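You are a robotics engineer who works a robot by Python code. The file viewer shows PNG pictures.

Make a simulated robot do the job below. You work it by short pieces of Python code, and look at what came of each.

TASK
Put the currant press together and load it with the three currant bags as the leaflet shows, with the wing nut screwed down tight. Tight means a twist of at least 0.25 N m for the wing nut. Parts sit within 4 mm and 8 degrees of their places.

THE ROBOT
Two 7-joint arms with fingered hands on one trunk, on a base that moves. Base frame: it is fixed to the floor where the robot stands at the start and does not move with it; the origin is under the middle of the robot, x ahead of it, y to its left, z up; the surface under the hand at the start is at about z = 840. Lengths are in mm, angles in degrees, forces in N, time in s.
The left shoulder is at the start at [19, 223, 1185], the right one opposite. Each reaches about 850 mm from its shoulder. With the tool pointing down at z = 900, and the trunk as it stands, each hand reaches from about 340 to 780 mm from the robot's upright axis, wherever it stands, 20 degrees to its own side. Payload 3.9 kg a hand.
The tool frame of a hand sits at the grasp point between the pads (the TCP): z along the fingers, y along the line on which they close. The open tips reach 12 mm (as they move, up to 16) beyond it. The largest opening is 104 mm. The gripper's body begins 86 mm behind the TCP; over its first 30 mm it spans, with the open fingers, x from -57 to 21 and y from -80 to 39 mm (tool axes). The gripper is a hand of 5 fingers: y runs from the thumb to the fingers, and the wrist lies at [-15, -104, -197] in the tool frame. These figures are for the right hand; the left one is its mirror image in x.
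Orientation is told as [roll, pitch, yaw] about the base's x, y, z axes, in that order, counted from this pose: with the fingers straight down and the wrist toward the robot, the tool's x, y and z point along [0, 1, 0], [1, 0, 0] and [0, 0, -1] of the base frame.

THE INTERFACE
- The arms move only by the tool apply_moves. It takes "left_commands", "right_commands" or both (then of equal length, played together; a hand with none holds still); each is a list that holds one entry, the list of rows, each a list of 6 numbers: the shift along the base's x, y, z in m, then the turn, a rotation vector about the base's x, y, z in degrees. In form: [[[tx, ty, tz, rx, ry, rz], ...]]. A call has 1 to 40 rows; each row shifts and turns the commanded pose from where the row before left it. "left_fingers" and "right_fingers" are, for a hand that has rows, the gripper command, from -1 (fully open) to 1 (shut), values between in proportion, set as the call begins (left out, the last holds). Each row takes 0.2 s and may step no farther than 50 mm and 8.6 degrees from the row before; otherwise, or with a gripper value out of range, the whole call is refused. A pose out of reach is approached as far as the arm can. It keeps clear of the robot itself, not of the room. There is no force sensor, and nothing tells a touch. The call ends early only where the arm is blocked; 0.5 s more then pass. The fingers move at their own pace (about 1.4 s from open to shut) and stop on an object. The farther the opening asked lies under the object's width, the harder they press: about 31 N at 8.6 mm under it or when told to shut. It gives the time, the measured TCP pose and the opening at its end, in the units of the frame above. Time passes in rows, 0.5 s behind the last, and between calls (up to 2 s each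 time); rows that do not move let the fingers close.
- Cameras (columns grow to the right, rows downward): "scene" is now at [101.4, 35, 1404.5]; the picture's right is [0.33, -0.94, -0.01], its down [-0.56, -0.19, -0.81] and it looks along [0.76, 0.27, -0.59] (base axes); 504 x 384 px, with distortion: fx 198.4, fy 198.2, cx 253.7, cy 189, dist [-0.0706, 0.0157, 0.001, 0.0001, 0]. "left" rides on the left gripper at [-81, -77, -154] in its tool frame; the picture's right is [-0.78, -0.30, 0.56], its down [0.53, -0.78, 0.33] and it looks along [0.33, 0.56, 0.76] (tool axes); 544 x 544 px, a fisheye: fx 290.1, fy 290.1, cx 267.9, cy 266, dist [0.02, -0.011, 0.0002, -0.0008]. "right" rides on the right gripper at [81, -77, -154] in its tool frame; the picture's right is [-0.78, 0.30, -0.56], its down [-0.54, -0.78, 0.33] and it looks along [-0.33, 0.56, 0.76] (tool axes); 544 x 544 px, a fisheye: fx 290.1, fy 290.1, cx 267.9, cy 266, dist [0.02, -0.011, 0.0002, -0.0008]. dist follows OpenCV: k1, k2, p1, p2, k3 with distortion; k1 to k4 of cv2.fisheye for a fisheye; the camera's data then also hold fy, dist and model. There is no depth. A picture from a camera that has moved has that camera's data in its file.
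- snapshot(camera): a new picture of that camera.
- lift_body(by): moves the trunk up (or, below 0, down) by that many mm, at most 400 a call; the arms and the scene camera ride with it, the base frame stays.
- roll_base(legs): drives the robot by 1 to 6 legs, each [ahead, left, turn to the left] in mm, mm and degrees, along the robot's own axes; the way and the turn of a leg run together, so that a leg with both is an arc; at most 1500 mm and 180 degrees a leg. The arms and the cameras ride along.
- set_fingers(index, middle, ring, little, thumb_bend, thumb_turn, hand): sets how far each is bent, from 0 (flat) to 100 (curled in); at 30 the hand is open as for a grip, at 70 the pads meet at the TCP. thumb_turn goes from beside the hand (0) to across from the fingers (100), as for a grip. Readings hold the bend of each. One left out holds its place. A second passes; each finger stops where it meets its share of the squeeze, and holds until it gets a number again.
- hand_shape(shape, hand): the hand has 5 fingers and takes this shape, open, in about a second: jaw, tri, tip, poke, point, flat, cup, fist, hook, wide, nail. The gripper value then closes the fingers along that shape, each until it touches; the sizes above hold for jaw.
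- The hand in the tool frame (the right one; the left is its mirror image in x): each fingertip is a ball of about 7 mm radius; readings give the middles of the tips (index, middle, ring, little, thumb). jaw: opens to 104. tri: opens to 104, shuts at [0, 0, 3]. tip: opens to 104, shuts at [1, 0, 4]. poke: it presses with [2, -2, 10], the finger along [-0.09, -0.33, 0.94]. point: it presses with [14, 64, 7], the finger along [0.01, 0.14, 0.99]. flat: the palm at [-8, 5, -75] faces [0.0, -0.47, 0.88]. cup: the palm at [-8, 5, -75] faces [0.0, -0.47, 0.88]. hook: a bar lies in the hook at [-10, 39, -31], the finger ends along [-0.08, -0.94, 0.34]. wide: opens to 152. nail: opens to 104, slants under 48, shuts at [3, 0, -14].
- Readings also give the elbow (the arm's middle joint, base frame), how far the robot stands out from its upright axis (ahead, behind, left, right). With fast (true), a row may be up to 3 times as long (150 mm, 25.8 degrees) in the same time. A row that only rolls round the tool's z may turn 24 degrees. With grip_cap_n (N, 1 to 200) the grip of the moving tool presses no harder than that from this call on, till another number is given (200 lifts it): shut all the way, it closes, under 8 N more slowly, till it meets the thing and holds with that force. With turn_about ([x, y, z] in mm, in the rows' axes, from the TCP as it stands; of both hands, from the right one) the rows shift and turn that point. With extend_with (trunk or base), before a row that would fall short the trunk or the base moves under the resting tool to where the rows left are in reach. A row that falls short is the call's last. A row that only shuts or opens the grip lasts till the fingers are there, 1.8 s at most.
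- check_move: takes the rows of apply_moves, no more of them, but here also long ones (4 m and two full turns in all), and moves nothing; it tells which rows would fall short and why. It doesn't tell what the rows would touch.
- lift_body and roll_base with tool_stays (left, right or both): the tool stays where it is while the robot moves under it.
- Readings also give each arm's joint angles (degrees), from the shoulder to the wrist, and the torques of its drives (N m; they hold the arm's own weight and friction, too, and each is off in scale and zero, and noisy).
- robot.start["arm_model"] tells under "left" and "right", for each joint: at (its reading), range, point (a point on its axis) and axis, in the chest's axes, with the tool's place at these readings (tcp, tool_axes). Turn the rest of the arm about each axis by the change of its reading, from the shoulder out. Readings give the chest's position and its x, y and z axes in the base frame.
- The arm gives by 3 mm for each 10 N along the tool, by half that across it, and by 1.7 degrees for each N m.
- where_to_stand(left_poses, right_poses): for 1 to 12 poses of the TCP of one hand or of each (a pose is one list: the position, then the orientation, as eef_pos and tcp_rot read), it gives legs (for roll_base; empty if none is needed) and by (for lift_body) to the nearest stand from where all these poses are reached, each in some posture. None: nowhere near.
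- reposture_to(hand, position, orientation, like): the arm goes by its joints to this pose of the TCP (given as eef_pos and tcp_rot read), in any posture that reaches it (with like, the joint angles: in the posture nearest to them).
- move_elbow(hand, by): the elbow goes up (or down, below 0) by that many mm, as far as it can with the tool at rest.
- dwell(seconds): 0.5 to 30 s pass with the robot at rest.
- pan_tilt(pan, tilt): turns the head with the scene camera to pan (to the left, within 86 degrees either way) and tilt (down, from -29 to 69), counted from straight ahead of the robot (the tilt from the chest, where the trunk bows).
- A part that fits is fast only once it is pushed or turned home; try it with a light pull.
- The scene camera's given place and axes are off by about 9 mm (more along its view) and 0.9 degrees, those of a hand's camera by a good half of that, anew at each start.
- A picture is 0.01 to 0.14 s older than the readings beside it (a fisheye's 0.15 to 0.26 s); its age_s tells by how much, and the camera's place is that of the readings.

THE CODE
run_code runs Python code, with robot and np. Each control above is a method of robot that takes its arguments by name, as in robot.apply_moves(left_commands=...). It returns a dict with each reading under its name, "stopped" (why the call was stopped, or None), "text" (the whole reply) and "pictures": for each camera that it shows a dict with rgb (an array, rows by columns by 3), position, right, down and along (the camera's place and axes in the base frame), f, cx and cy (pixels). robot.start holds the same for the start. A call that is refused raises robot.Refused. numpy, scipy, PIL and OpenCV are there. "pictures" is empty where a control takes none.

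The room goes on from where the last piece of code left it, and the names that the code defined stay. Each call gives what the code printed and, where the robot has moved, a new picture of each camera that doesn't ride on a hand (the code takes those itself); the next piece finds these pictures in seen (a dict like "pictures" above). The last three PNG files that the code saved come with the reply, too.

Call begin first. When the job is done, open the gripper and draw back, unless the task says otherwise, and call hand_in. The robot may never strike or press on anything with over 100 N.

Request:
begin()

```text
The code runs in /workdir/runs/start0.
clock: 0.0
left_eef_pos: [394.7, 334.6, 1165.8]
left_tcp_rot: [-0.1, 0.2, 0.0]
left_opening: 103.7
left_shape: jaw
left_bend: [30.0, 30.0, 30.0, 30.0, 30.0, 97.0]
left_fingertips: [[-5.9, 58.5, 3.0], [11.0, 59.1, 3.7], [27.9, 60.2, 0.1], [42.8, 57.9, -19.4], [0.3, -58.4, 1.9]]
left_joint angles: [71.7, 66.6, -25.8, 120.6, 77.4, -107.6, 40.2]
left_joint torques: [10.02, 3.1, 4.67, -0.88, -0.52, 0.75, 0.01]
left_elbow: [152.5, 520.5, 1153.9]
right_eef_pos: [562.0, -39.9, 1150.0]
right_tcp_rot: [0.1, 0.1, 0.0]
right_opening: 103.6
right_shape: jaw
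right_bend: [30.0, 30.0, 30.0, 30.0, 30.0, 97.0]
right_fingertips: [[5.8, 58.4, 3.2], [-10.8, 58.6, 3.7], [-27.8, 59.4, -0.5], [-43.1, 57.0, -19.1], [1.0, -58.6, 2.4]]
right_joint angles: [96.8, 17.3, -66.7, 83.7, -121.9, 97.7, -122.2]
right_joint torques: [24.08, -0.86, 7.11, -1.06, -0.89, -0.45, -0.16]
right_elbow: [335.2, -302.2, 1221.6]
trunk travel left (down, up): [-300.0, 91.0]
robot x, y, heading: [1.6, -0.9, 0.1]
stands out: [639.0, 367.0, 601.0, 377.0]
chest position: [-19.2, 1.4, 1186.3]
chest axes: [[0.9995, 0.0, -0.033], [0.0, 1.0, -0.0015], [0.033, 0.0015, 0.9995]]
head pan, tilt: [19.4, 34.2]
at 0 s; pictures: scene
```

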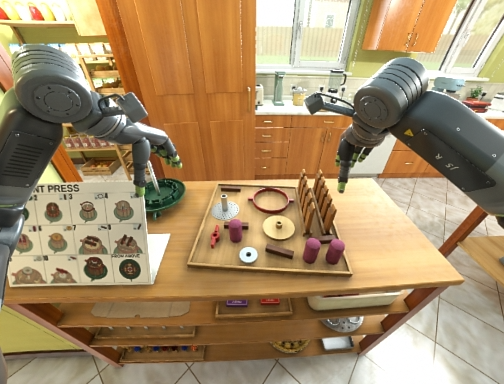

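```python
from PIL import Image
import cv2
print(robot.start.keys())
print(robot.start['arm_model'])
for c in ['scene','left','right']:
    r=robot.snapshot(camera=c)
    p=r['pictures'][c]
    print(c,{k:v for k,v in p.items() if k!='rgb'})
    im=Image.fromarray(p['rgb'])
    im=im.resize((im.width*2,im.height*2),Image.LANCZOS)
    im.save(c+'.png')
print(r['text'])
```

```text
dict_keys(['stopped', 'text', 'clock', 'left_eef_pos', 'left_tcp_rot', 'left_opening', 'left_shape', 'left_bend', 'left_fingertips', 'left_joint angles', 'left_joint torques', 'left_elbow', 'right_eef_pos', 'right_tcp_rot', 'right_opening', 'right_shape', 'right_bend', 'right_fingertips', 'right_joint angles', 'right_joint torques', 'right_elbow', 'trunk travel left (down, up)', 'robot x, y, heading', 'stands out', 'chest position', 'chest axes', 'head pan, tilt', 'pictures', 'arm_model'])
{'left': {'at': [71.74, 66.63, -25.8, 120.6, 77.35, -107.58, 40.22], 'range': [[-66.0, 170.0], [-23.0, 147.0], [-147.0, 147.0], [2.0, 144.0], [-164.0, 164.0], [-115.0, 115.0], [-172.0, 172.0]], 'point': [[38.4, 151.8, 0.8], [38.4, 221.3, 0.9], [75.5, 311.5, -11.1], [175.1, 518.6, -24.6], [224.8, 473.0, 47.6], [302.3, 346.1, 189.7], [336.8, 346.2, 146.9]], 'axis': [[0.0, -1.0, -0.0015], [0.3122, -0.0014, 0.95], [-0.3768, -0.9182, 0.1225], [0.6493, -0.3561, -0.672], [-0.3768, 0.6169, -0.691], [-0.5024, -0.7628, -0.407], [-0.6281, -0.0016, 0.7782]], 'slides': [False, False, False, False, False, False, False], 'tcp': [413.2, 331.5, -4.0], 'tool_axes': [[-0.0001, 1.0, 0.0019], [0.9994, 0.0, 0.0333], [0.0333, 0.0019, -0.9994]]}, 'right': {'at': [96.82, 17.28, -66.66, 83.66, -121.88, 97.71, -122.17], 'range': [[-66.0, 170.0], [-23.0, 147.0], [-147.0, 147.0], [2.0, 144.0], [-164.0, 164.0], [-115.0, 115.0], [-172.0, 172.0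]], 'point': [[38.5, -155.3, 0.4], [38.5, -224.8, 0.3], [131.6, -254.0, 11.5], [353.5, -304.6, 46.2], [403.4, -231.4, 89.8], [470.6, -59.1, 179.8], [505.1, -59.0, 136.9]], 'axis': [[0.0, -1.0, -0.0015], [0.12, 0.0015, -0.9928], [0.948, -0.2971, 0.1142], [-0.227, -0.3796, 0.8969], [0.3265, 0.8379, 0.4373], [-0.6592, 0.5335, -0.5299], [0.6274, 0.0018, -0.7787]], 'slides': [False, False, False, False, False, False, False], 'tcp': [581.3, -43.6, -14.0], 'tool_axes': [[-0.0002, 1.0, 0.0021], [0.9995, 0.0001, 0.0324], [0.0324, 0.0021, -0.9995]]}}
scene {'position': array([ 101.4,   35. , 1404.5]), 'right': array([ 0.3326, -0.943 , -0.0096]), 'down': array([-0.5572, -0.1883, -0.8087]), 'along': array([ 0.7608,  0.2744, -0.5881]), 'f': 198.4, 'cx': 253.7, 'cy': 189.0, 'fy': 198.2, 'dist': array([-0.0706,  0.0157,  0.001 ,  0.0001,  0.    ]), 'model': 'radial', 'age_s': 0.032}
left {'position': array([ 318.2,  252.8, 1319.9]), 'right': array([-0.2961, -0.7771, -0.5554]), 'down': array([-0.7772,  0.5339, -0.3329]), 'along': array([ 0.5553,  0.333 , -0.762 ]), 'f': 290.1, 'cx': 267.9, 'cy': 266.0, 'fy': 290.1, 'dist': array([ 0.02  , -0.011 ,  0.0002, -0.0008]), 'model': 'fisheye', 'age_s': 0.233}
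right {'position': array([ 486.4,   40.1, 1303.7]), 'right': array([ 0.2968, -0.7753,  0.5576]), 'down': array([-0.778 , -0.5349, -0.3297]), 'along': array([ 0.5538, -0.3359, -0.7619]), 'f': 290.1, 'cx': 267.9, 'cy': 266.0, 'fy': 290.1, 'dist': array([ 0.02  , -0.011 ,  0.0002, -0.0008]), 'model': 'fisheye', 'age_s': 0.222}
taken
at 0 s; pictures: scene.png, left.png, right.png
```

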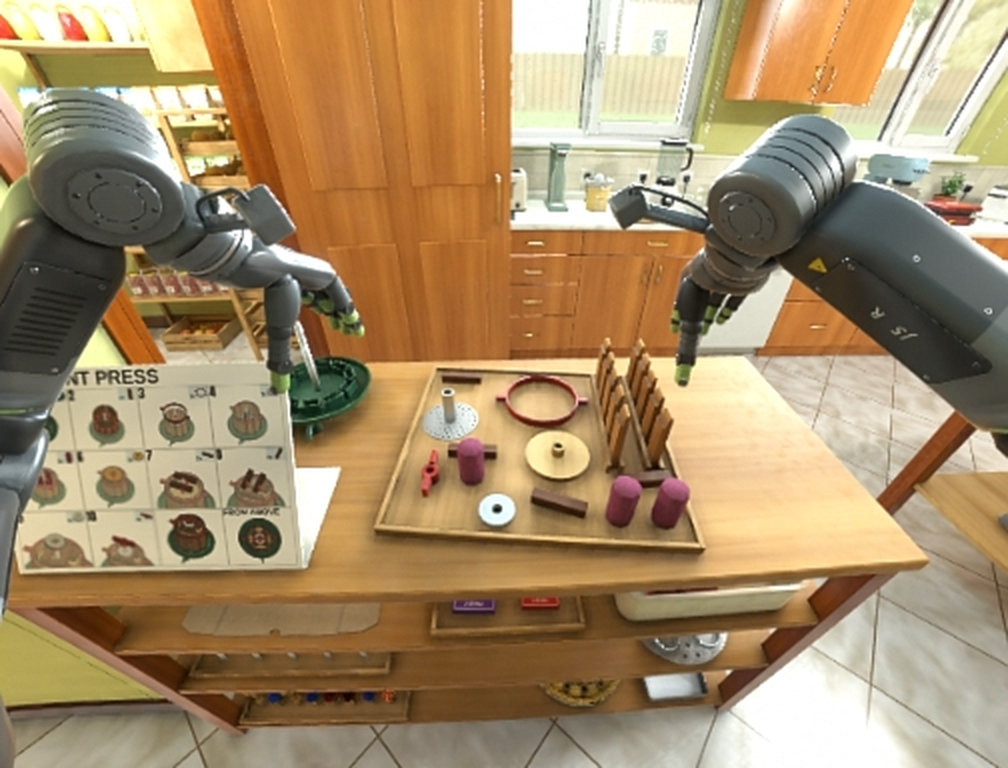

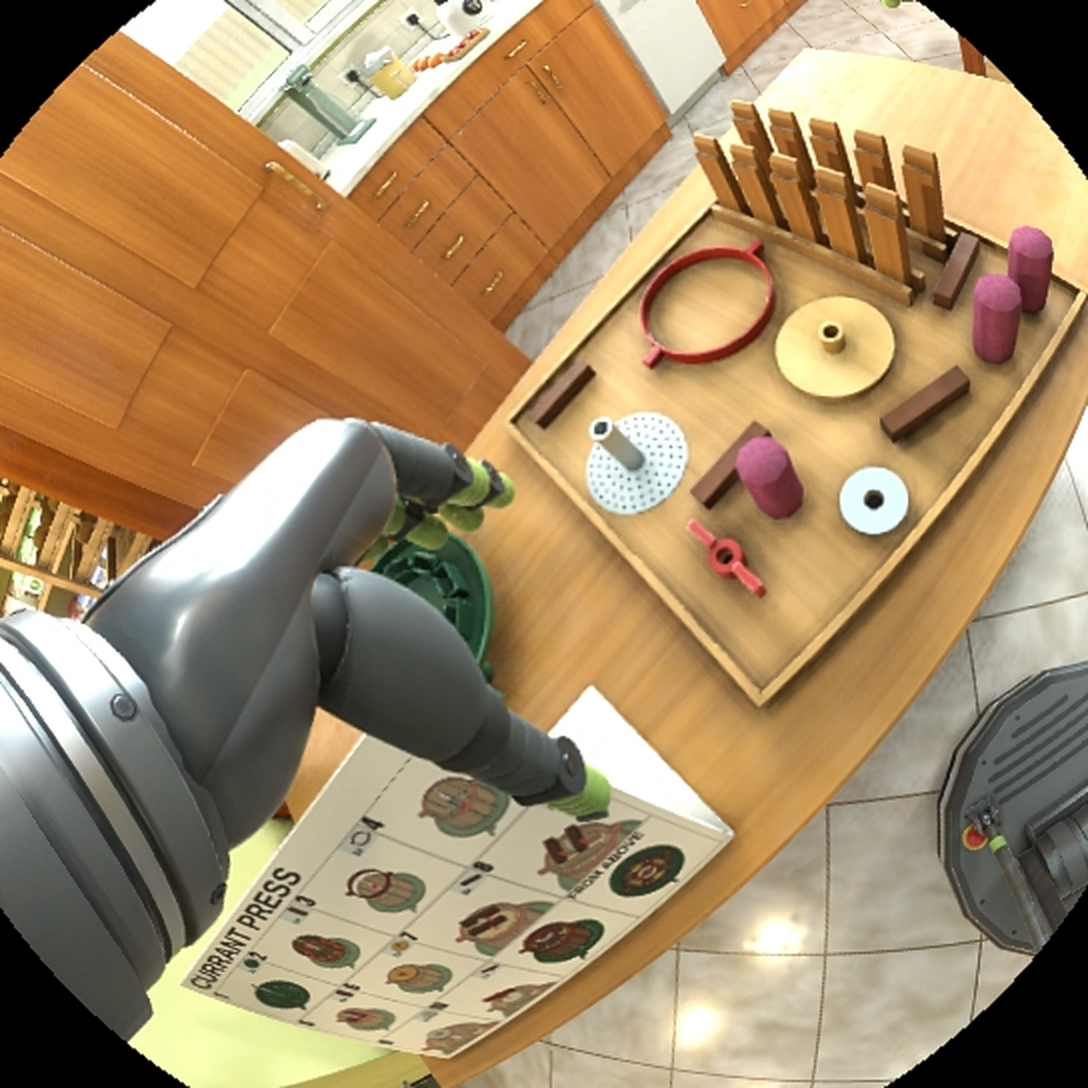

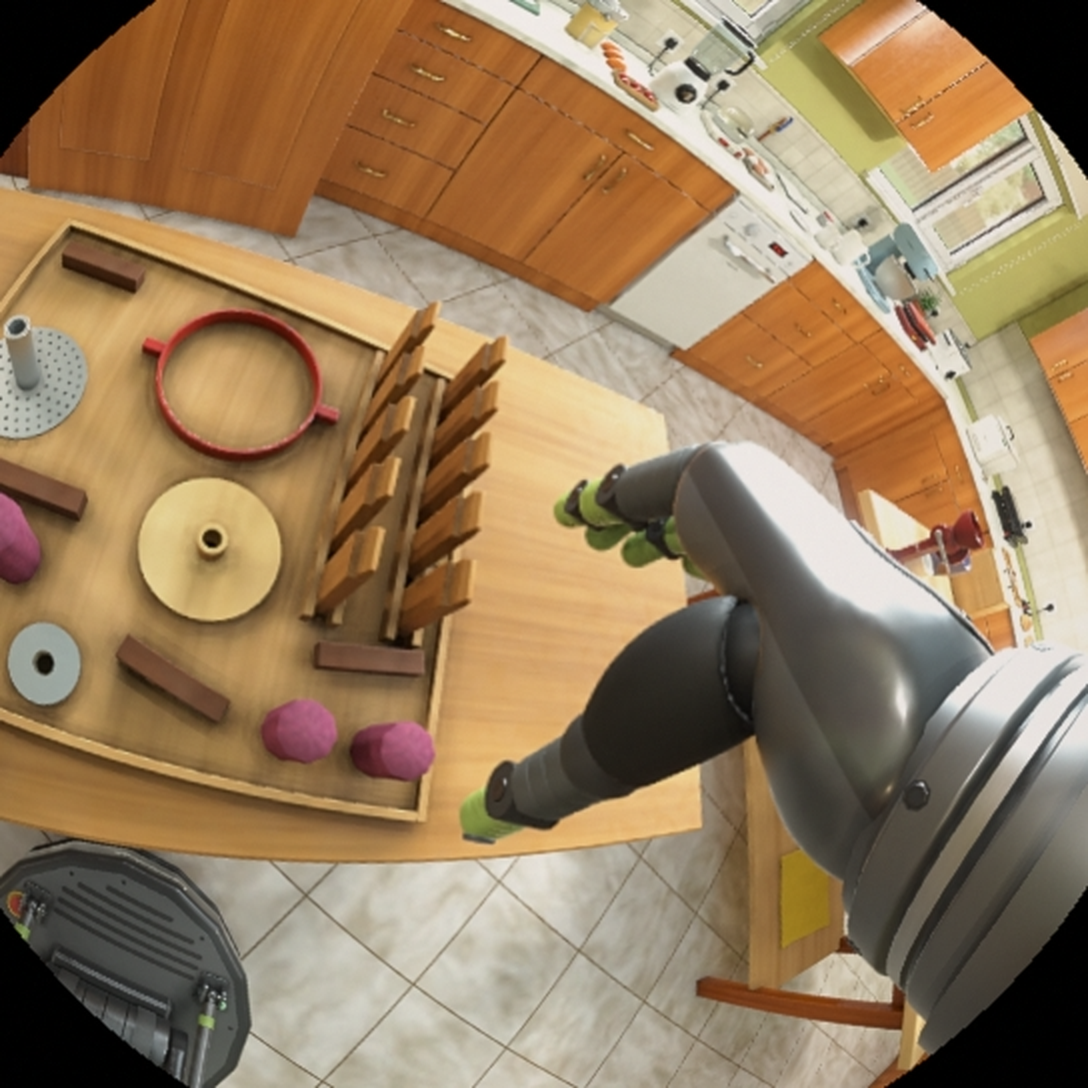

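```python
import numpy as np, cv2, pickle, os
from PIL import Image, ImageDraw
from scipy.spatial.transform import Rotation as Rot
np.set_printoptions(precision=1,suppress=True,linewidth=160)
def camR(p): 
    R=np.stack([p['right'],p['down'],p['along']],1)
    u,s,vt=np.linalg.svd(R); return u@vt
def proj(p,P):
    P=np.asarray(P,float); sh=P.shape[:-1]
    Q=(P.reshape(-1,3)-p['position'])@camR(p)
    d=p['dist']
    if p['model']=='fisheye':
        r=np.hypot(Q[:,0],Q[:,1])+1e-12; th=np.arctan2(r,Q[:,2])
        td=th*(1+d[0]*th**2+d[1]*th**4+d[2]*th**6+d[3]*th**8)
        td=np.where(th>1.5,10,td)
        x=Q[:,0]/r*td; y=Q[:,1]/r*td
    else:
        z=np.maximum(Q[:,2],1e-3)
        a=Q[:,0]/z;b=Q[:,1]/z;r2=a*a+b*b
        k=1+d[0]*r2+d[1]*r2**2+d[4]*r2**3
        x=a*k+2*d[2]*a*b+d[3]*(r2+2*a*a); y=b*k+d[2]*(r2+2*b*b)+2*d[3]*a*b
    return np.stack([p['f']*x+p['cx'],p['fy']*y+p['cy']],1).reshape(*sh,2)
def ray(p,uv):
    uv=np.asarray(uv,float); sh=uv.shape[:-1]; uv=uv.reshape(-1,2)
    x=(uv[:,0]-p['cx'])/p['f']; y=(uv[:,1]-p['cy'])/p['fy']; d=p['dist']
    if p['model']=='fisheye':
        td=np.hypot(x,y)+1e-12; th=td.copy()
        for i in range(20): th=td/(1+d[0]*th**2+d[1]*th**4+d[2]*th**6+d[3]*th**8)
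        v=np.stack([x/td*np.sin(th),y/td*np.sin(th),np.cos(th)],1)
    else:
        a=x.copy();b=y.copy()
        for i in range(30):
            r2=a*a+b*b;k=1+d[0]*r2+d[1]*r2**2+d[4]*r2**3
            a=(x-2*d[2]*a*b-d[3]*(r2+2*a*a))/k; b=(y-d[2]*(r2+2*b*b)-2*d[3]*a*b)/k
        v=np.stack([a,b,np.ones_like(a)],1); v/=np.linalg.norm(v,axis=1)[:,None]
    return (v@camR(p).T).reshape(*sh,3)
def onz(p,uv,z):
    v=ray(p,uv); t=(z-p['position'][2])/v[...,2]
    return p['position']+v*t[...,None]
def tri(obs):
    A=np.zeros((3,3));b=np.zeros(3)
    for p,uv in obs:
        v=ray(p,uv);M=np.eye(3)-np.outer(v,v);A+=M;b+=M@p['position']
    X=np.linalg.solve(A,b)
    return X,[round(float(np.linalg.norm(proj(p,X)-uv)),1) for p,uv in obs]
def warp(p,P):
    uv=proj(p,P).astype(np.float32)
    return cv2.remap(p['rgb'],uv[...,0],uv[...,1],cv2.INTER_CUBIC)
def topview(p,x0,x1,y0,y1,z,s=2,grid=50):
    # image up = +x, image left = +y
    xs=x1-np.arange(int((x1-x0)*s))/s; ys=y1-np.arange(int((y1-y0)*s))/s
    X,Y=np.meshgrid(xs,ys,indexing='ij')
    im=Image.fromarray(warp(p,np.stack([X,Y,np.full_like(X,z)],-1)))
    if grid:
        d=ImageDraw.Draw(im)
        for x in range(int(np.ceil(x0/grid)*grid),int(x1)+1,grid):
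            d.text((2,(x1-x)*s),str(x),fill=(0,0,255))
            for y in range(int(np.ceil(y0/grid)*grid),int(y1)+1,grid):
                u,v=(y1-y)*s,(x1-x)*s
                d.line([u-3,v,u+3,v],fill=(0,0,255));d.line([u,v-3,u,v+3],fill=(0,0,255))
        for y in range(int(np.ceil(y0/grid)*grid),int(y1)+1,grid): d.text(((y1-y)*s,2),str(y),fill=(0,0,255))
    return im
def look(p,target,fov=40,n=900,up=(0,0,1)):
    a=np.asarray(target,float)-p['position'];a/=np.linalg.norm(a)
    r=np.cross(a,up);r/=np.linalg.norm(r);dn=np.cross(a,r)
    f=n/2/np.tan(np.radians(fov/2))
    U,V=np.meshgrid((np.arange(n)-n/2)/f,(np.arange(n)-n/2)/f)
    P=p['position']+100*(a+U[...,None]*r+V[...,None]*dn)
    q=dict(position=p['position'],right=r,down=dn,along=a,f=f,fy=f,cx=n/2,cy=n/2,dist=np.zeros(5),model='radial',rgb=warp(p,P))
    return q
def save(im,name,s=1):
    if isinstance(im,dict): im=im['rgb']
    if isinstance(im,np.ndarray): im=Image.fromarray(im)
    if s!=1: im=im.resize((int(im.width*s),int(im.height*s)),Image.LANCZOS)
    im.save(name+'.png')
ST={}
def upd(r):
    for k,v in r.items():
        if k not in('pictures','text'): ST[k]=v
    return r
upd(robot.start)
PICS=[]
def snap(c):
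    r=robot.snapshot(camera=c); p=r['pictures'][c]; p['cam']=c
    if c!='scene':
        p['tcp']=np.array(ST[c+'_eef_pos']);p['rot']=np.array(ST[c+'_tcp_rot'])
    PICS.append(p); return p
print(robot.snapshot(camera='left').keys())
L0=snap('left');R0=snap('right');S0=snap('scene')
save(topview(L0,200,900,-300,800,845,1),'a');save(topview(R0,200,900,-300,800,845,1),'b');save(topview(S0,200,900,-300,800,845,1),'c')
```

```text
dict_keys(['stopped', 'text', 'taken', 'pictures'])
at 0 s; pictures: a.png, b.png, c.png
```

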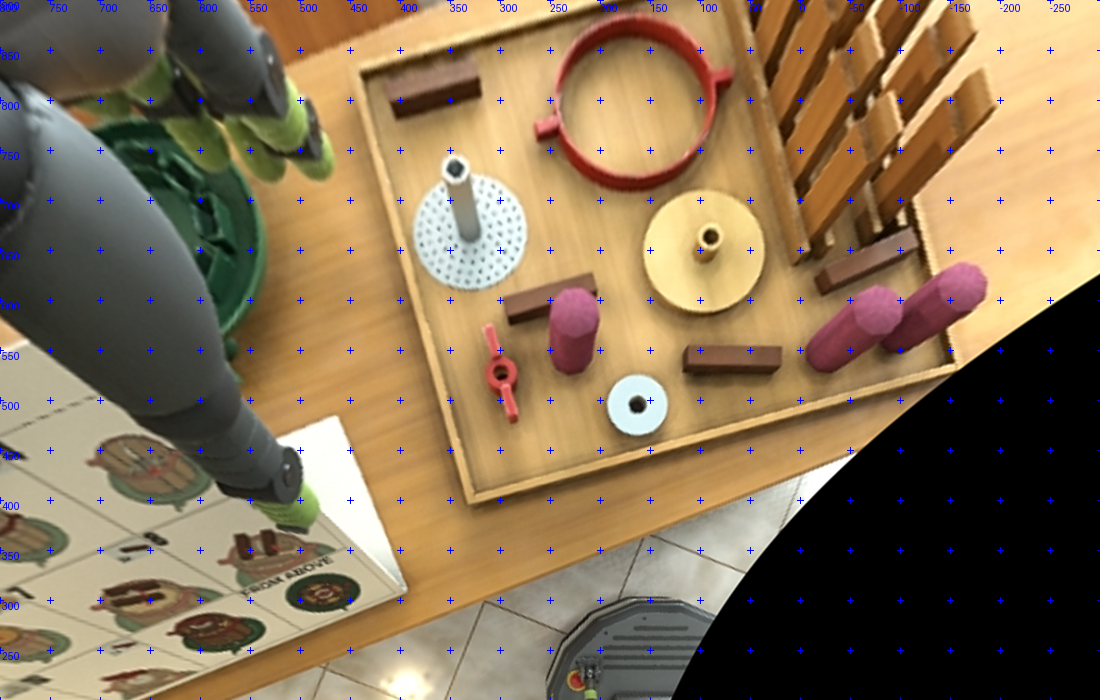

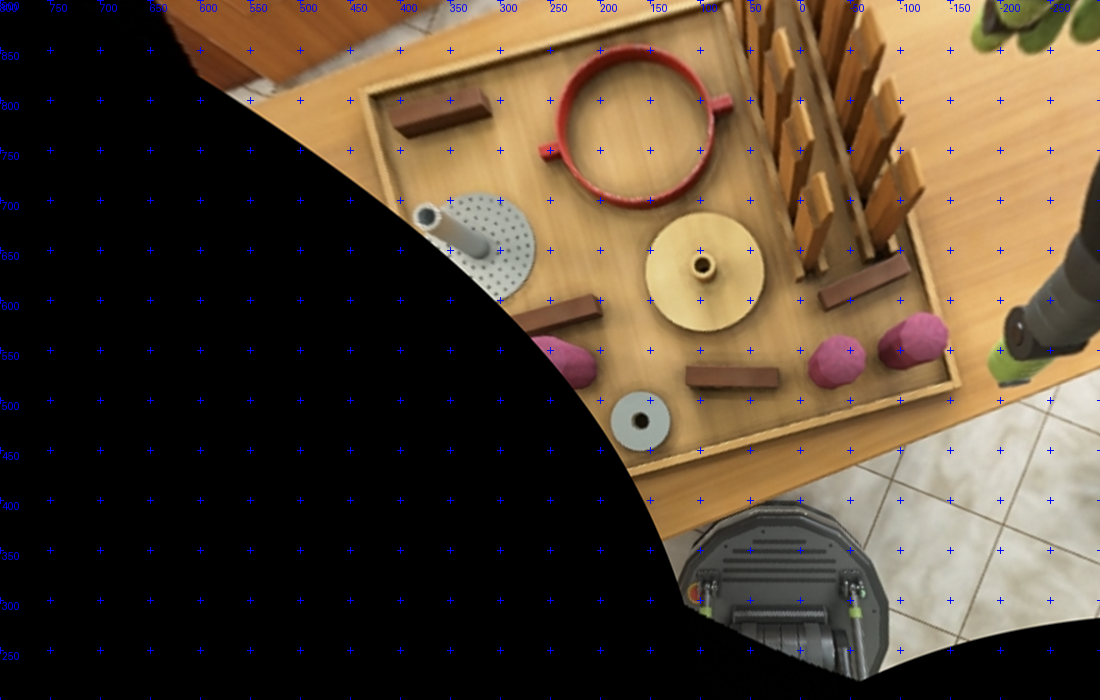

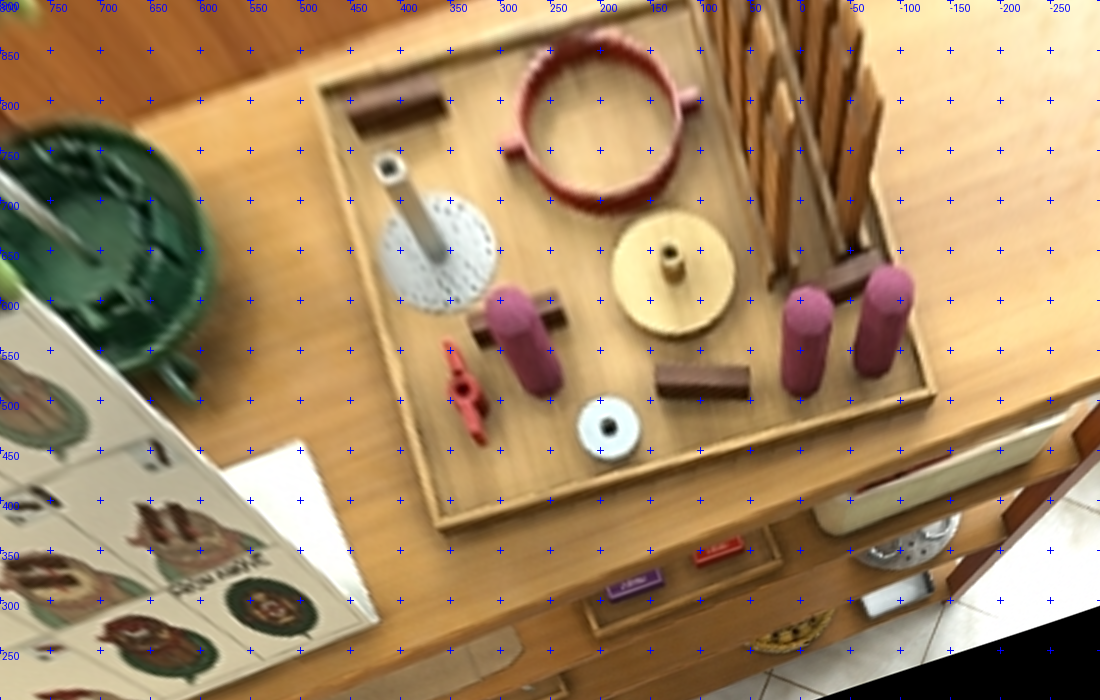

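```python
R00=np.array([[0,1,0],[1,0,0],[0,0,-1.]]).T
def RPY(r,p,y): return Rot.from_euler('xyz',[r,p,y],degrees=True).as_matrix()@R00
def toRPY(R): return Rot.from_matrix(R@R00.T).as_euler('xyz',degrees=True)
def pose(h): return np.array(ST[h+'_eef_pos'],float),RPY(*ST[h+'_tcp_rot'])
def rv(R): return Rot.from_matrix(R).as_rotvec(degrees=True)
def Rv(v): return Rot.from_rotvec(v,degrees=True).as_matrix()
def rows_to(p0,R0_,p1,R1,step=40,astep=7,nmin=1):
    d=np.asarray(p1,float)-p0; w=rv(R1@R0_.T)
    n=max(nmin,int(np.ceil(np.linalg.norm(d)/step)),int(np.ceil(np.linalg.norm(w)/astep)))
    return [list(d/n/1000)+list(w/n)]*n
def brief(h):
    print(h,'t=%.0f'%ST['clock'],'pos',ST[h+'_eef_pos'],'rot',ST[h+'_tcp_rot'],'open',ST[h+'_opening'],'q',ST[h+'_joint angles'],'elb',ST[h+'_elbow'],'stop',ST['stopped'])
def path_rows(h,wps,step=40,astep=7):
    p,R=pose(h);rows=[]
    for p1,R1 in wps:
        if R1 is None:R1=R
        if p1 is None:p1=p
        rows+=rows_to(p,R,p1,R1,step,astep);p,R=np.asarray(p1,float),R1
    return rows
def chk(h,wps):
    rows=path_rows(h,wps,1e4,170)
    r=robot.check_move(**{h+'_commands':[rows]}); print(r['text']); return r
def go(h,wps,step=40,astep=7,quiet=False,**kw):
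    rows=path_rows(h,wps,step,astep)
    for i in range(0,len(rows),40):
        r=upd(robot.apply_moves(**{h+'_commands':[rows[i:i+40]]},**kw))
        if r['stopped']: break
    if not quiet or r['stopped']: brief(h)
    return r
CAMT={'left':np.array([-81,-77,-154.]),'right':np.array([81,-77,-154.])}
CAMR={}
for h,p in(('left',L0),('right',R0)):
    t,R=pose(h); CAMR[h]=R.T@camR(p); print(h,R.T@(p['position']-t)); print(np.round(CAMR[h],3).tolist())
for a,b in [((733,835),(305,568)),((448,1058),(18,572))]:
    print(tri([(L0,np.array(a)/2),(S0,np.array(b)/2)]), onz(L0,np.array(a)/2,842))
print(onz(S0,np.array((290,362))/2,1040),onz(S0,np.array((290,362))/2,1100))
print(onz(L0,np.array((183,990))/2,1040),onz(L0,np.array((183,990))/2,1100))
```

```text
left [ -82.1  -77.  -153.7]
[[-0.776, 0.535, 0.334], [-0.294, -0.776, 0.558], [0.558, 0.335, 0.76]]
right [  80.3  -75.9 -153.4]
[[-0.774, -0.535, -0.337], [0.296, -0.777, 0.555], [-0.559, 0.33, 0.76]]
(array([293.4, 409.7, 838.8]), [12.0, 7.4]) [308.4 394.9 842. ]
(array([124.9, 844. , 813.1]), [9.5, 11.2]) [152.4 779.8 842. ]
[ 498.2  572.6 1040. ] [ 432.9  484.1 1100. ]
[ 273.   984.6 1040. ] [ 282.7  827.8 1100. ]
at 0 s; pictures: none, as the robot has not moved
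```

```python
ims=[]
for pan,tilt in [(80,35),(-75,35),(45,60),(20,10)]:
    r=upd(robot.pan_tilt(pan=pan,tilt=tilt)); ims.append(r['pictures']['scene']['rgb'] if r['pictures'] else snap('scene')['rgb'])
save(np.vstack([np.hstack(ims[:2]),np.hstack(ims[2:])]),'a',1.5)
print(r['text'])
```

```text
clock: 8.5
left_eef_pos: [394.7, 334.9, 1166.0]
left_tcp_rot: [-0.1, 0.2, 0.0]
left_opening: 103.7
left_shape: jaw
left_bend: [30.0, 30.0, 30.0, 30.0, 30.0, 97.0]
left_fingertips: [[-5.9, 58.5, 3.0], [11.0, 59.1, 3.7], [27.9, 60.2, 0.1], [42.8, 57.9, -19.4], [0.3, -58.4, 1.9]]
left_joint angles: [71.8, 66.6, -25.8, 120.5, 77.4, -107.6, 40.2]
left_joint torques: [10.12, 3.43, 4.52, -0.98, -0.49, 0.79, 0.0]
left_elbow: [152.5, 520.5, 1153.9]
right_eef_pos: [562.1, -40.0, 1149.8]
right_tcp_rot: [0.0, 0.2, 0.0]
right_opening: 103.6
right_shape: jaw
right_bend: [30.0, 30.0, 30.0, 30.0, 30.0, 97.0]
right_fingertips: [[5.8, 58.4, 3.2], [-10.8, 58.6, 3.7], [-27.8, 59.4, -0.5], [-43.1, 57.0, -19.1], [1.0, -58.6, 2.4]]
right_joint angles: [96.8, 17.2, -66.7, 83.6, -121.9, 97.7, -122.2]
right_joint torques: [24.08, -1.69, 6.35, -0.73, -0.9, -0.39, -0.19]
right_elbow: [335.2, -299.3, 1220.1]
trunk travel left (down, up): [-300.0, 91.0]
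robot x, y, heading: [1.6, -0.9, 0.1]
stands out: [639.0, 367.0, 601.0, 376.0]
chest position: [-19.2, 1.4, 1186.3]
chest axes: [[0.9995, 0.0, -0.033], [0.0, 1.0, -0.0015], [0.033, 0.0015, 0.9995]]
head pan, tilt: [20.1, 9.9]
at 8 s; pictures: scene, a.png
```

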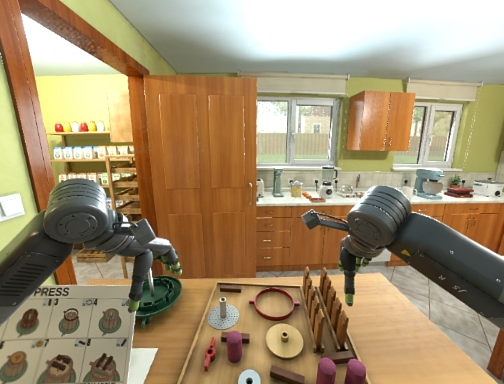

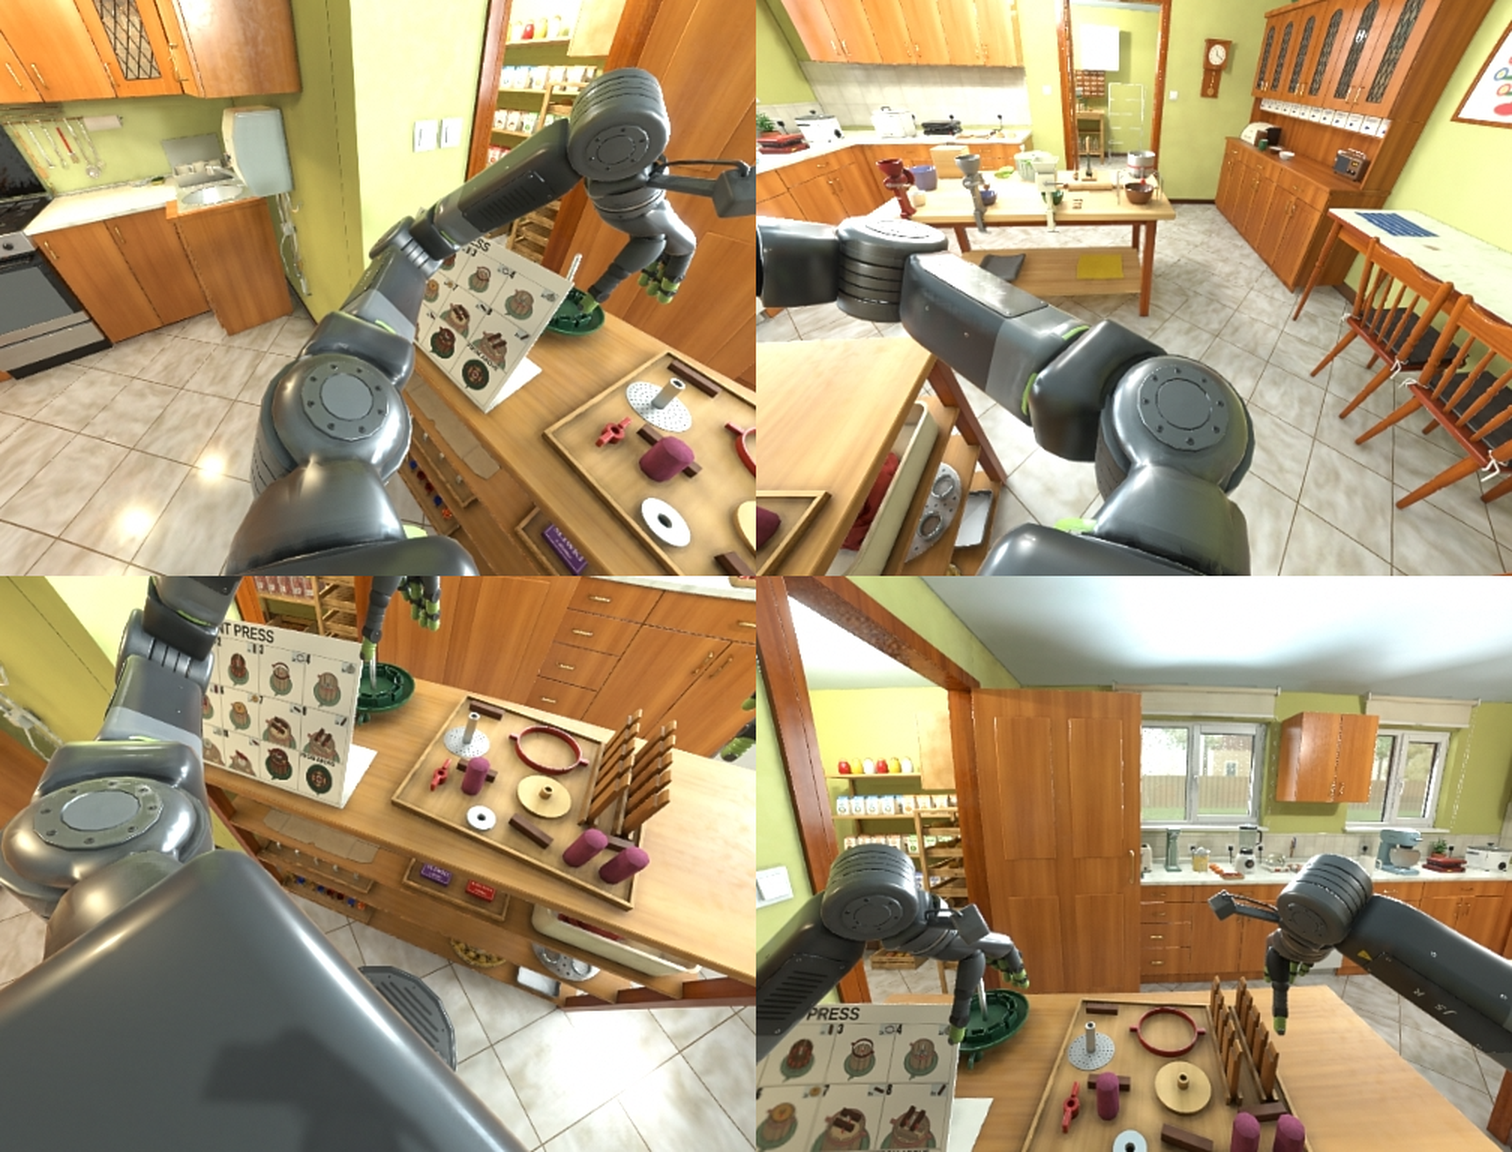

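```python
def campose(h,C,T,pix,Rnear):
    # tool pose so that camera at C sees T at pixel pix, nearest to Rnear
    p=dict(L0 if h=='left' else R0); p.update(right=CAMR[h][:,0],down=CAMR[h][:,1],along=CAMR[h][:,2])
    v=ray(p,np.array(pix,float)); w=np.asarray(T,float)-C; w/=np.linalg.norm(w)
    a=Rnear@v; ax=np.cross(a,w); ang=np.arctan2(np.linalg.norm(ax),a@w)
    R=Rot.from_rotvec(ax/np.linalg.norm(ax)*ang).as_matrix()@Rnear
    return np.asarray(C,float)-R@CAMT[h],R
LC=np.array([297,640,957.]);LN=np.array([-0.8,-0.32,0.51])
for yaw in (30,45,60):
  t,R=campose('left',LC+290*LN,LC,(380,190),RPY(0,0,yaw))
  tips=[t+R@np.array(q) for q in ST['left_fingertips']]
  print(t,toRPY(R),[round((q-LC)@LN) for q in tips],'wrist',t+R@np.array([15,-104,-197]))
  chk('left',[((250,450,1166),RPY(0,0,20)),((t[0],t[1],1150),R),(t,R)])
```

```text
[136.2 680.3 989.1] [ -2.6 -22.6  32.5] [95, 96, 100, 119, 165] wrist [ -21.1  608.3 1130.1]
every row is in reach
left fingertips at the last pose, as now bent (base frame): [[185.0, 703.0, 1010.0], [177.0, 718.0, 1009.0], [167.0, 733.0, 1012.0], [151.0, 741.0, 1028.0], [90.0, 650.0, 965.0]]
[131.7 669.  974.8] [-11.8 -20.3  41.1] [95, 96, 100, 119, 165] wrist [ -27.5  602.8 1116.7]
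left hand would fall short: row 3 (row 3: joint 1, 2 at its end (1 is at the shoulder); short by 53.0 mm and 0.0 degrees; another posture of the arm reaches the last pose; with extend_with the robot looks for a place from which the rows are in reach)
left fingertips at the last pose, as now bent (base frame): [[177.0, 699.0, 995.0], [168.0, 713.0, 991.0], [157.0, 727.0, 992.0], [138.0, 735.0, 1005.0], [90.0, 632.0, 953.0]]
[129.  655.2 961.9] [-20.4 -16.8  49.2] [95, 96, 100, 119, 165] wrist [ -32.6  594.8 1103.7]
left hand would fall short: row 3 (row 3: joint 1, 2 at its end (1 is at the shoulder); short by 72.0 mm and 0.0 degrees; another posture of the arm reaches the last pose; with extend_with the robot looks for a place from which the rows are in reach)
left fingertips at the last pose, as now bent (base frame): [[170.0, 692.0, 979.0], [160.0, 704.0, 973.0], [148.0, 717.0, 971.0], [128.0, 725.0, 982.0], [92.0, 611.0, 944.0]]
at 8 s; pictures: scene
```

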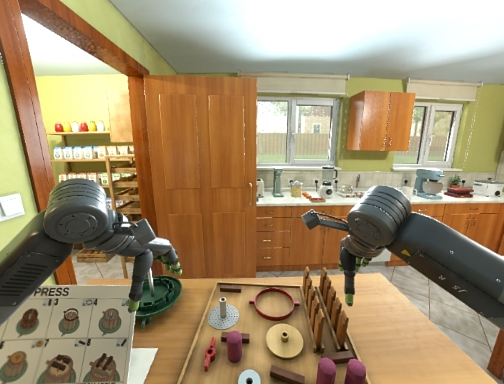

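```python
upd(robot.pan_tilt(pan=45,tilt=45))
t,R=campose('left',LC+290*LN,LC,(380,190),RPY(0,0,30))
go('left',[((250,450,1166),RPY(0,0,20)),((t[0],t[1],1150),R),(t,R)])
p=snap('left');save(p,'a',2)
save(look(p,LC,80,1200),'b')
```

```text
left t=15 pos [136.4, 680.7, 1023.8] rot [-2.9, -22.6, 32.4] open 103.6 q [169.3, 146.6, -83.2, 111.8, 59.5, -96.9, -24.5] elb [-41.9, 419.0, 930.3] stop None
at 15 s; pictures: scene, a.png, b.png
```

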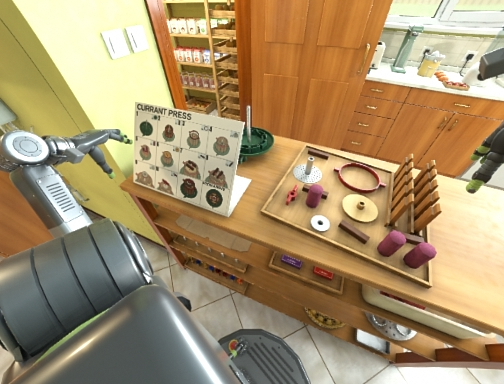

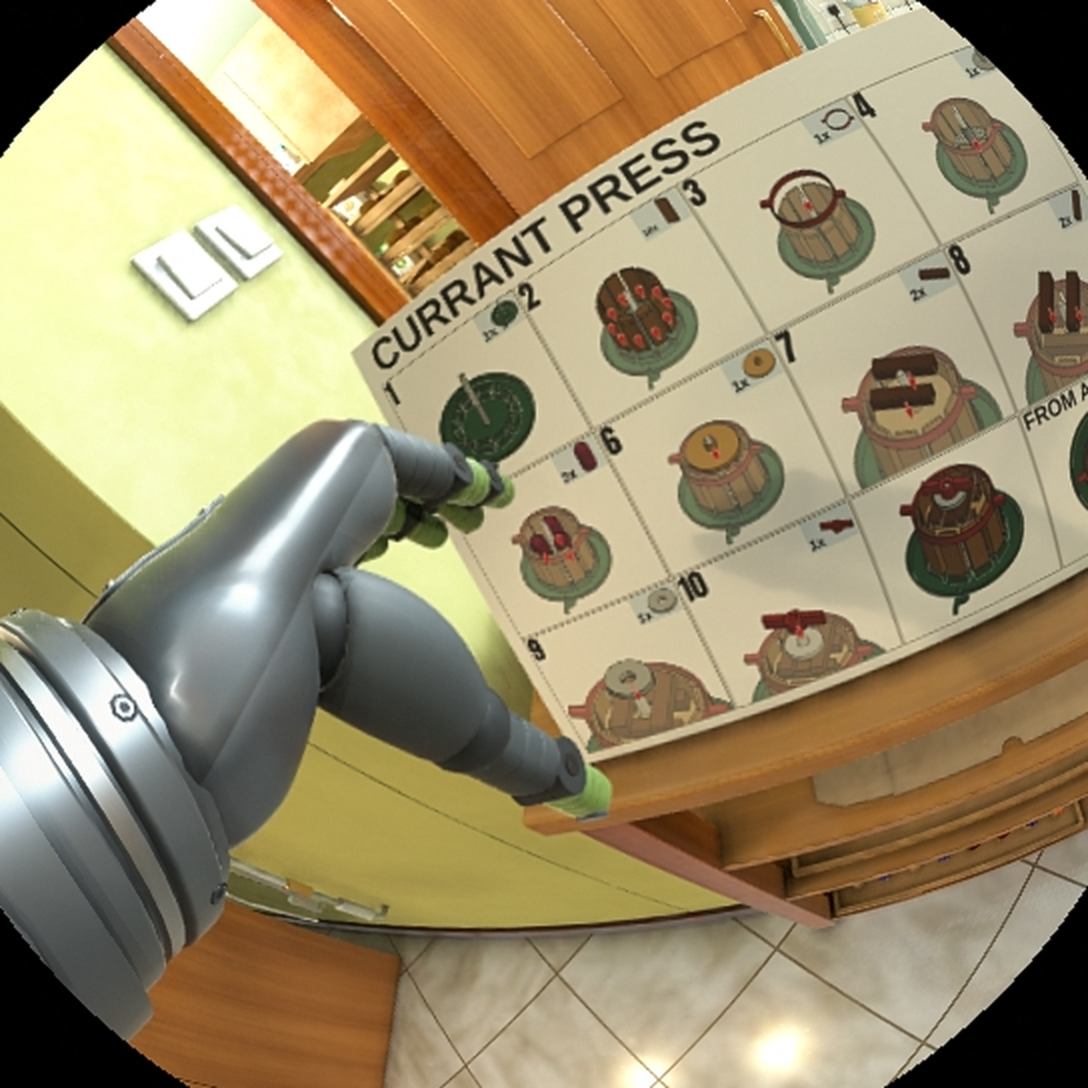

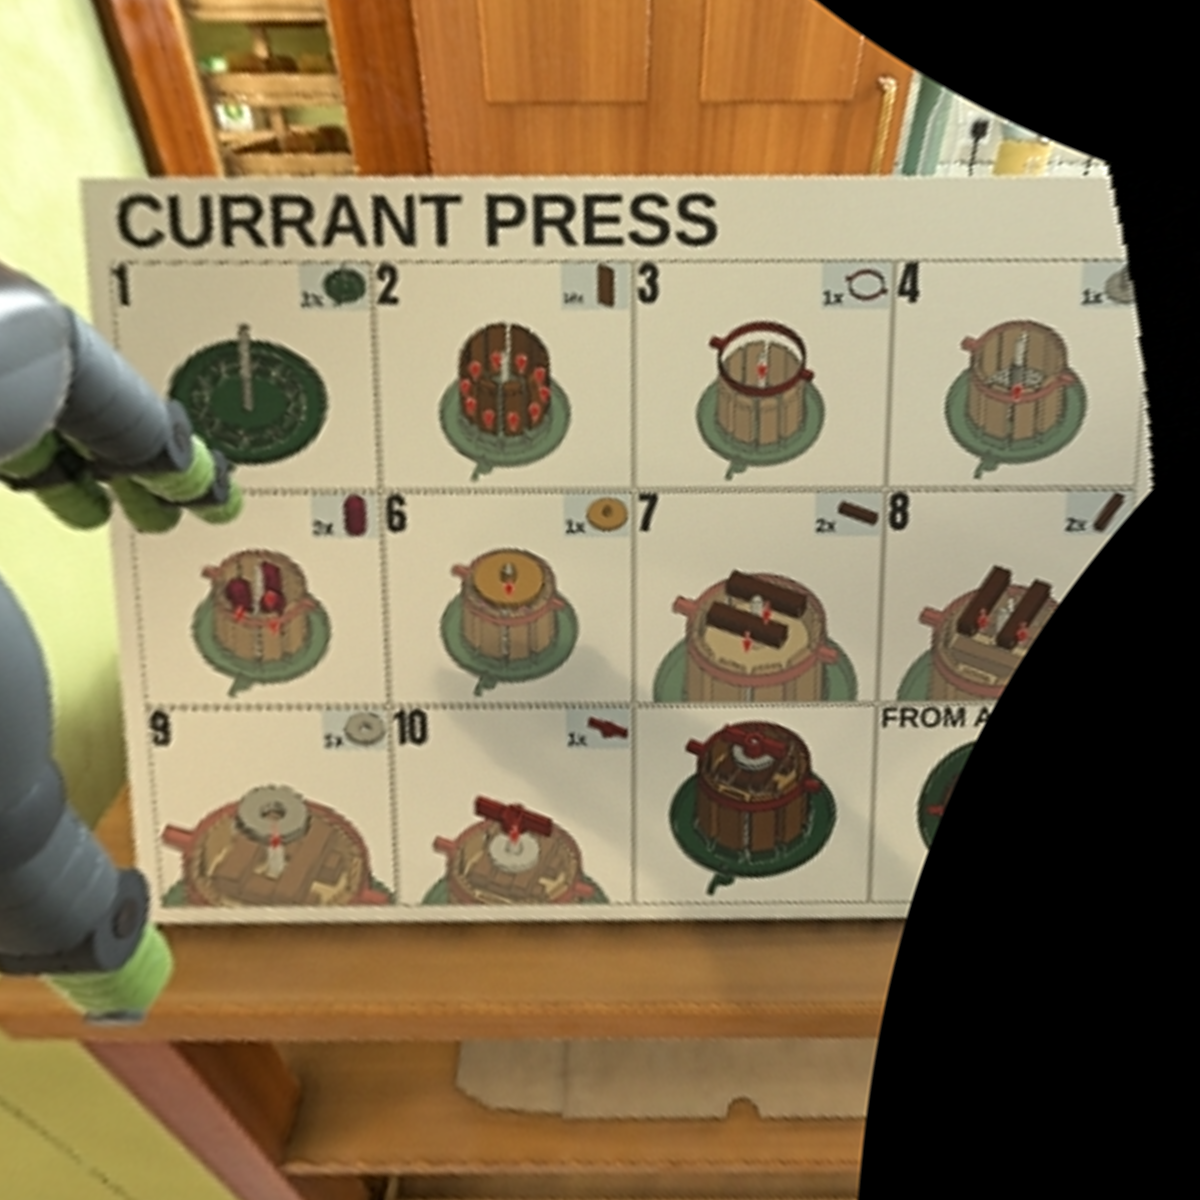

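```python
Lf1=p
go('left',[((136,680,1150),RPY(0,-10,25))])
r=upd(robot.roll_base(legs=[[-220,80,0]],tool_stays='left'))
print(r['text'])
```

```text
left t=16 pos [136.7, 678.7, 1149.5] rot [0.4, -10.1, 24.8] open 103.6 q [134.5, 124.1, -69.6, 101.0, 77.3, -101.1, -9.5] elb [-110.0, 506.8, 1078.5] stop None
clock: 21.6
left_eef_pos: [135.5, 677.9, 1149.6]
left_tcp_rot: [0.3, -9.9, 25.1]
left_opening: 103.6
left_shape: jaw
left_bend: [30.0, 30.0, 30.0, 30.0, 30.0, 97.0]
left_fingertips: [[-5.9, 58.5, 3.0], [11.0, 59.1, 3.7], [27.9, 60.2, 0.1], [42.8, 57.9, -19.4], [0.3, -58.4, 1.9]]
left_joint angles: [128.7, 102.8, -92.2, 105.7, 70.6, -82.1, 23.0]
left_joint torques: [4.16, -8.86, 6.14, 0.02, -0.34, 0.96, -0.03]
left_elbow: [-241.8, 625.2, 1152.0]
right_eef_pos: [342.0, 38.0, 1151.8]
right_tcp_rot: [0.0, 0.1, 0.0]
right_opening: 103.6
right_shape: jaw
right_bend: [30.0, 30.0, 30.0, 30.0, 30.0, 97.0]
right_fingertips: [[5.8, 58.4, 3.2], [-10.8, 58.6, 3.7], [-27.8, 59.4, -0.5], [-43.1, 57.0, -19.1], [1.0, -58.6, 2.4]]
right_joint angles: [96.4, 17.4, -66.8, 83.7, -122.0, 97.4, -122.2]
right_joint torques: [24.38, -0.95, 6.78, -0.71, -0.93, -0.32, -0.13]
right_elbow: [115.8, -226.2, 1221.7]
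trunk travel left (down, up): [-303.0, 89.0]
robot x, y, heading: [-221.9, 80.9, 0.1]
stands out: [639.0, 366.0, 671.0, 376.0]
chest position: [-241.1, 81.3, 1188.5]
chest axes: [[0.9995, -0.0001, -0.0307], [0.0001, 1.0, -0.0023], [0.0307, 0.0023, 0.9995]]
head pan, tilt: [45.1, 45.0]
at 22 s; pictures: scene
```

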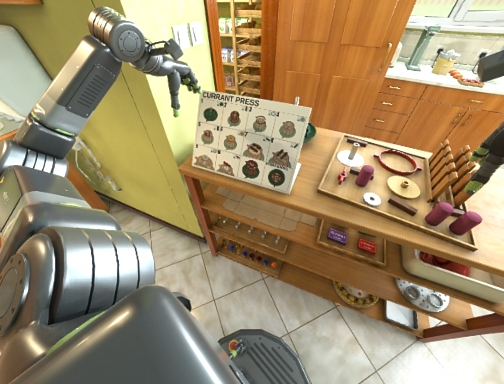

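```python
LV=np.array([-0.376,0.926,0]);LU=np.cross(LV,LN);LU*=np.sign(LU[2])
T=LC-110*LV
t,R=campose('left',T+270*LN+30*LU,T,(360,210),RPY(0,0,20))
print(t,toRPY(R))
r=chk('left',[((t[0],t[1],1150),R),(t,R)])
if 'every row' in r['text']:
    go('left',[((t[0],t[1],1150),R),(t,R)])
    p=snap('left');Lf2=p;save(p,'a',2)
    q2=look(p,T,80,1200);save(q2,'b');q1=look(Lf1,LC,80,1200)
```

```text
[ 215.6  582.1 1000.4] [  1.9 -17.9  21.9]
every row is in reach
left fingertips at the last pose, as now bent (base frame): [[269.0, 598.0, 1015.0], [264.0, 614.0, 1015.0], [257.0, 629.0, 1020.0], [244.0, 639.0, 1037.0], [163.0, 562.0, 980.0]]
left t=24 pos [214.9, 581.8, 998.8] rot [2.2, -18.0, 21.5] open 103.6 q [107.1, 97.7, -109.2, 120.5, 38.5, -54.2, 61.5] elb [-225.9, 629.6, 1171.4] stop None
at 24 s; pictures: scene, a.png, b.png
```

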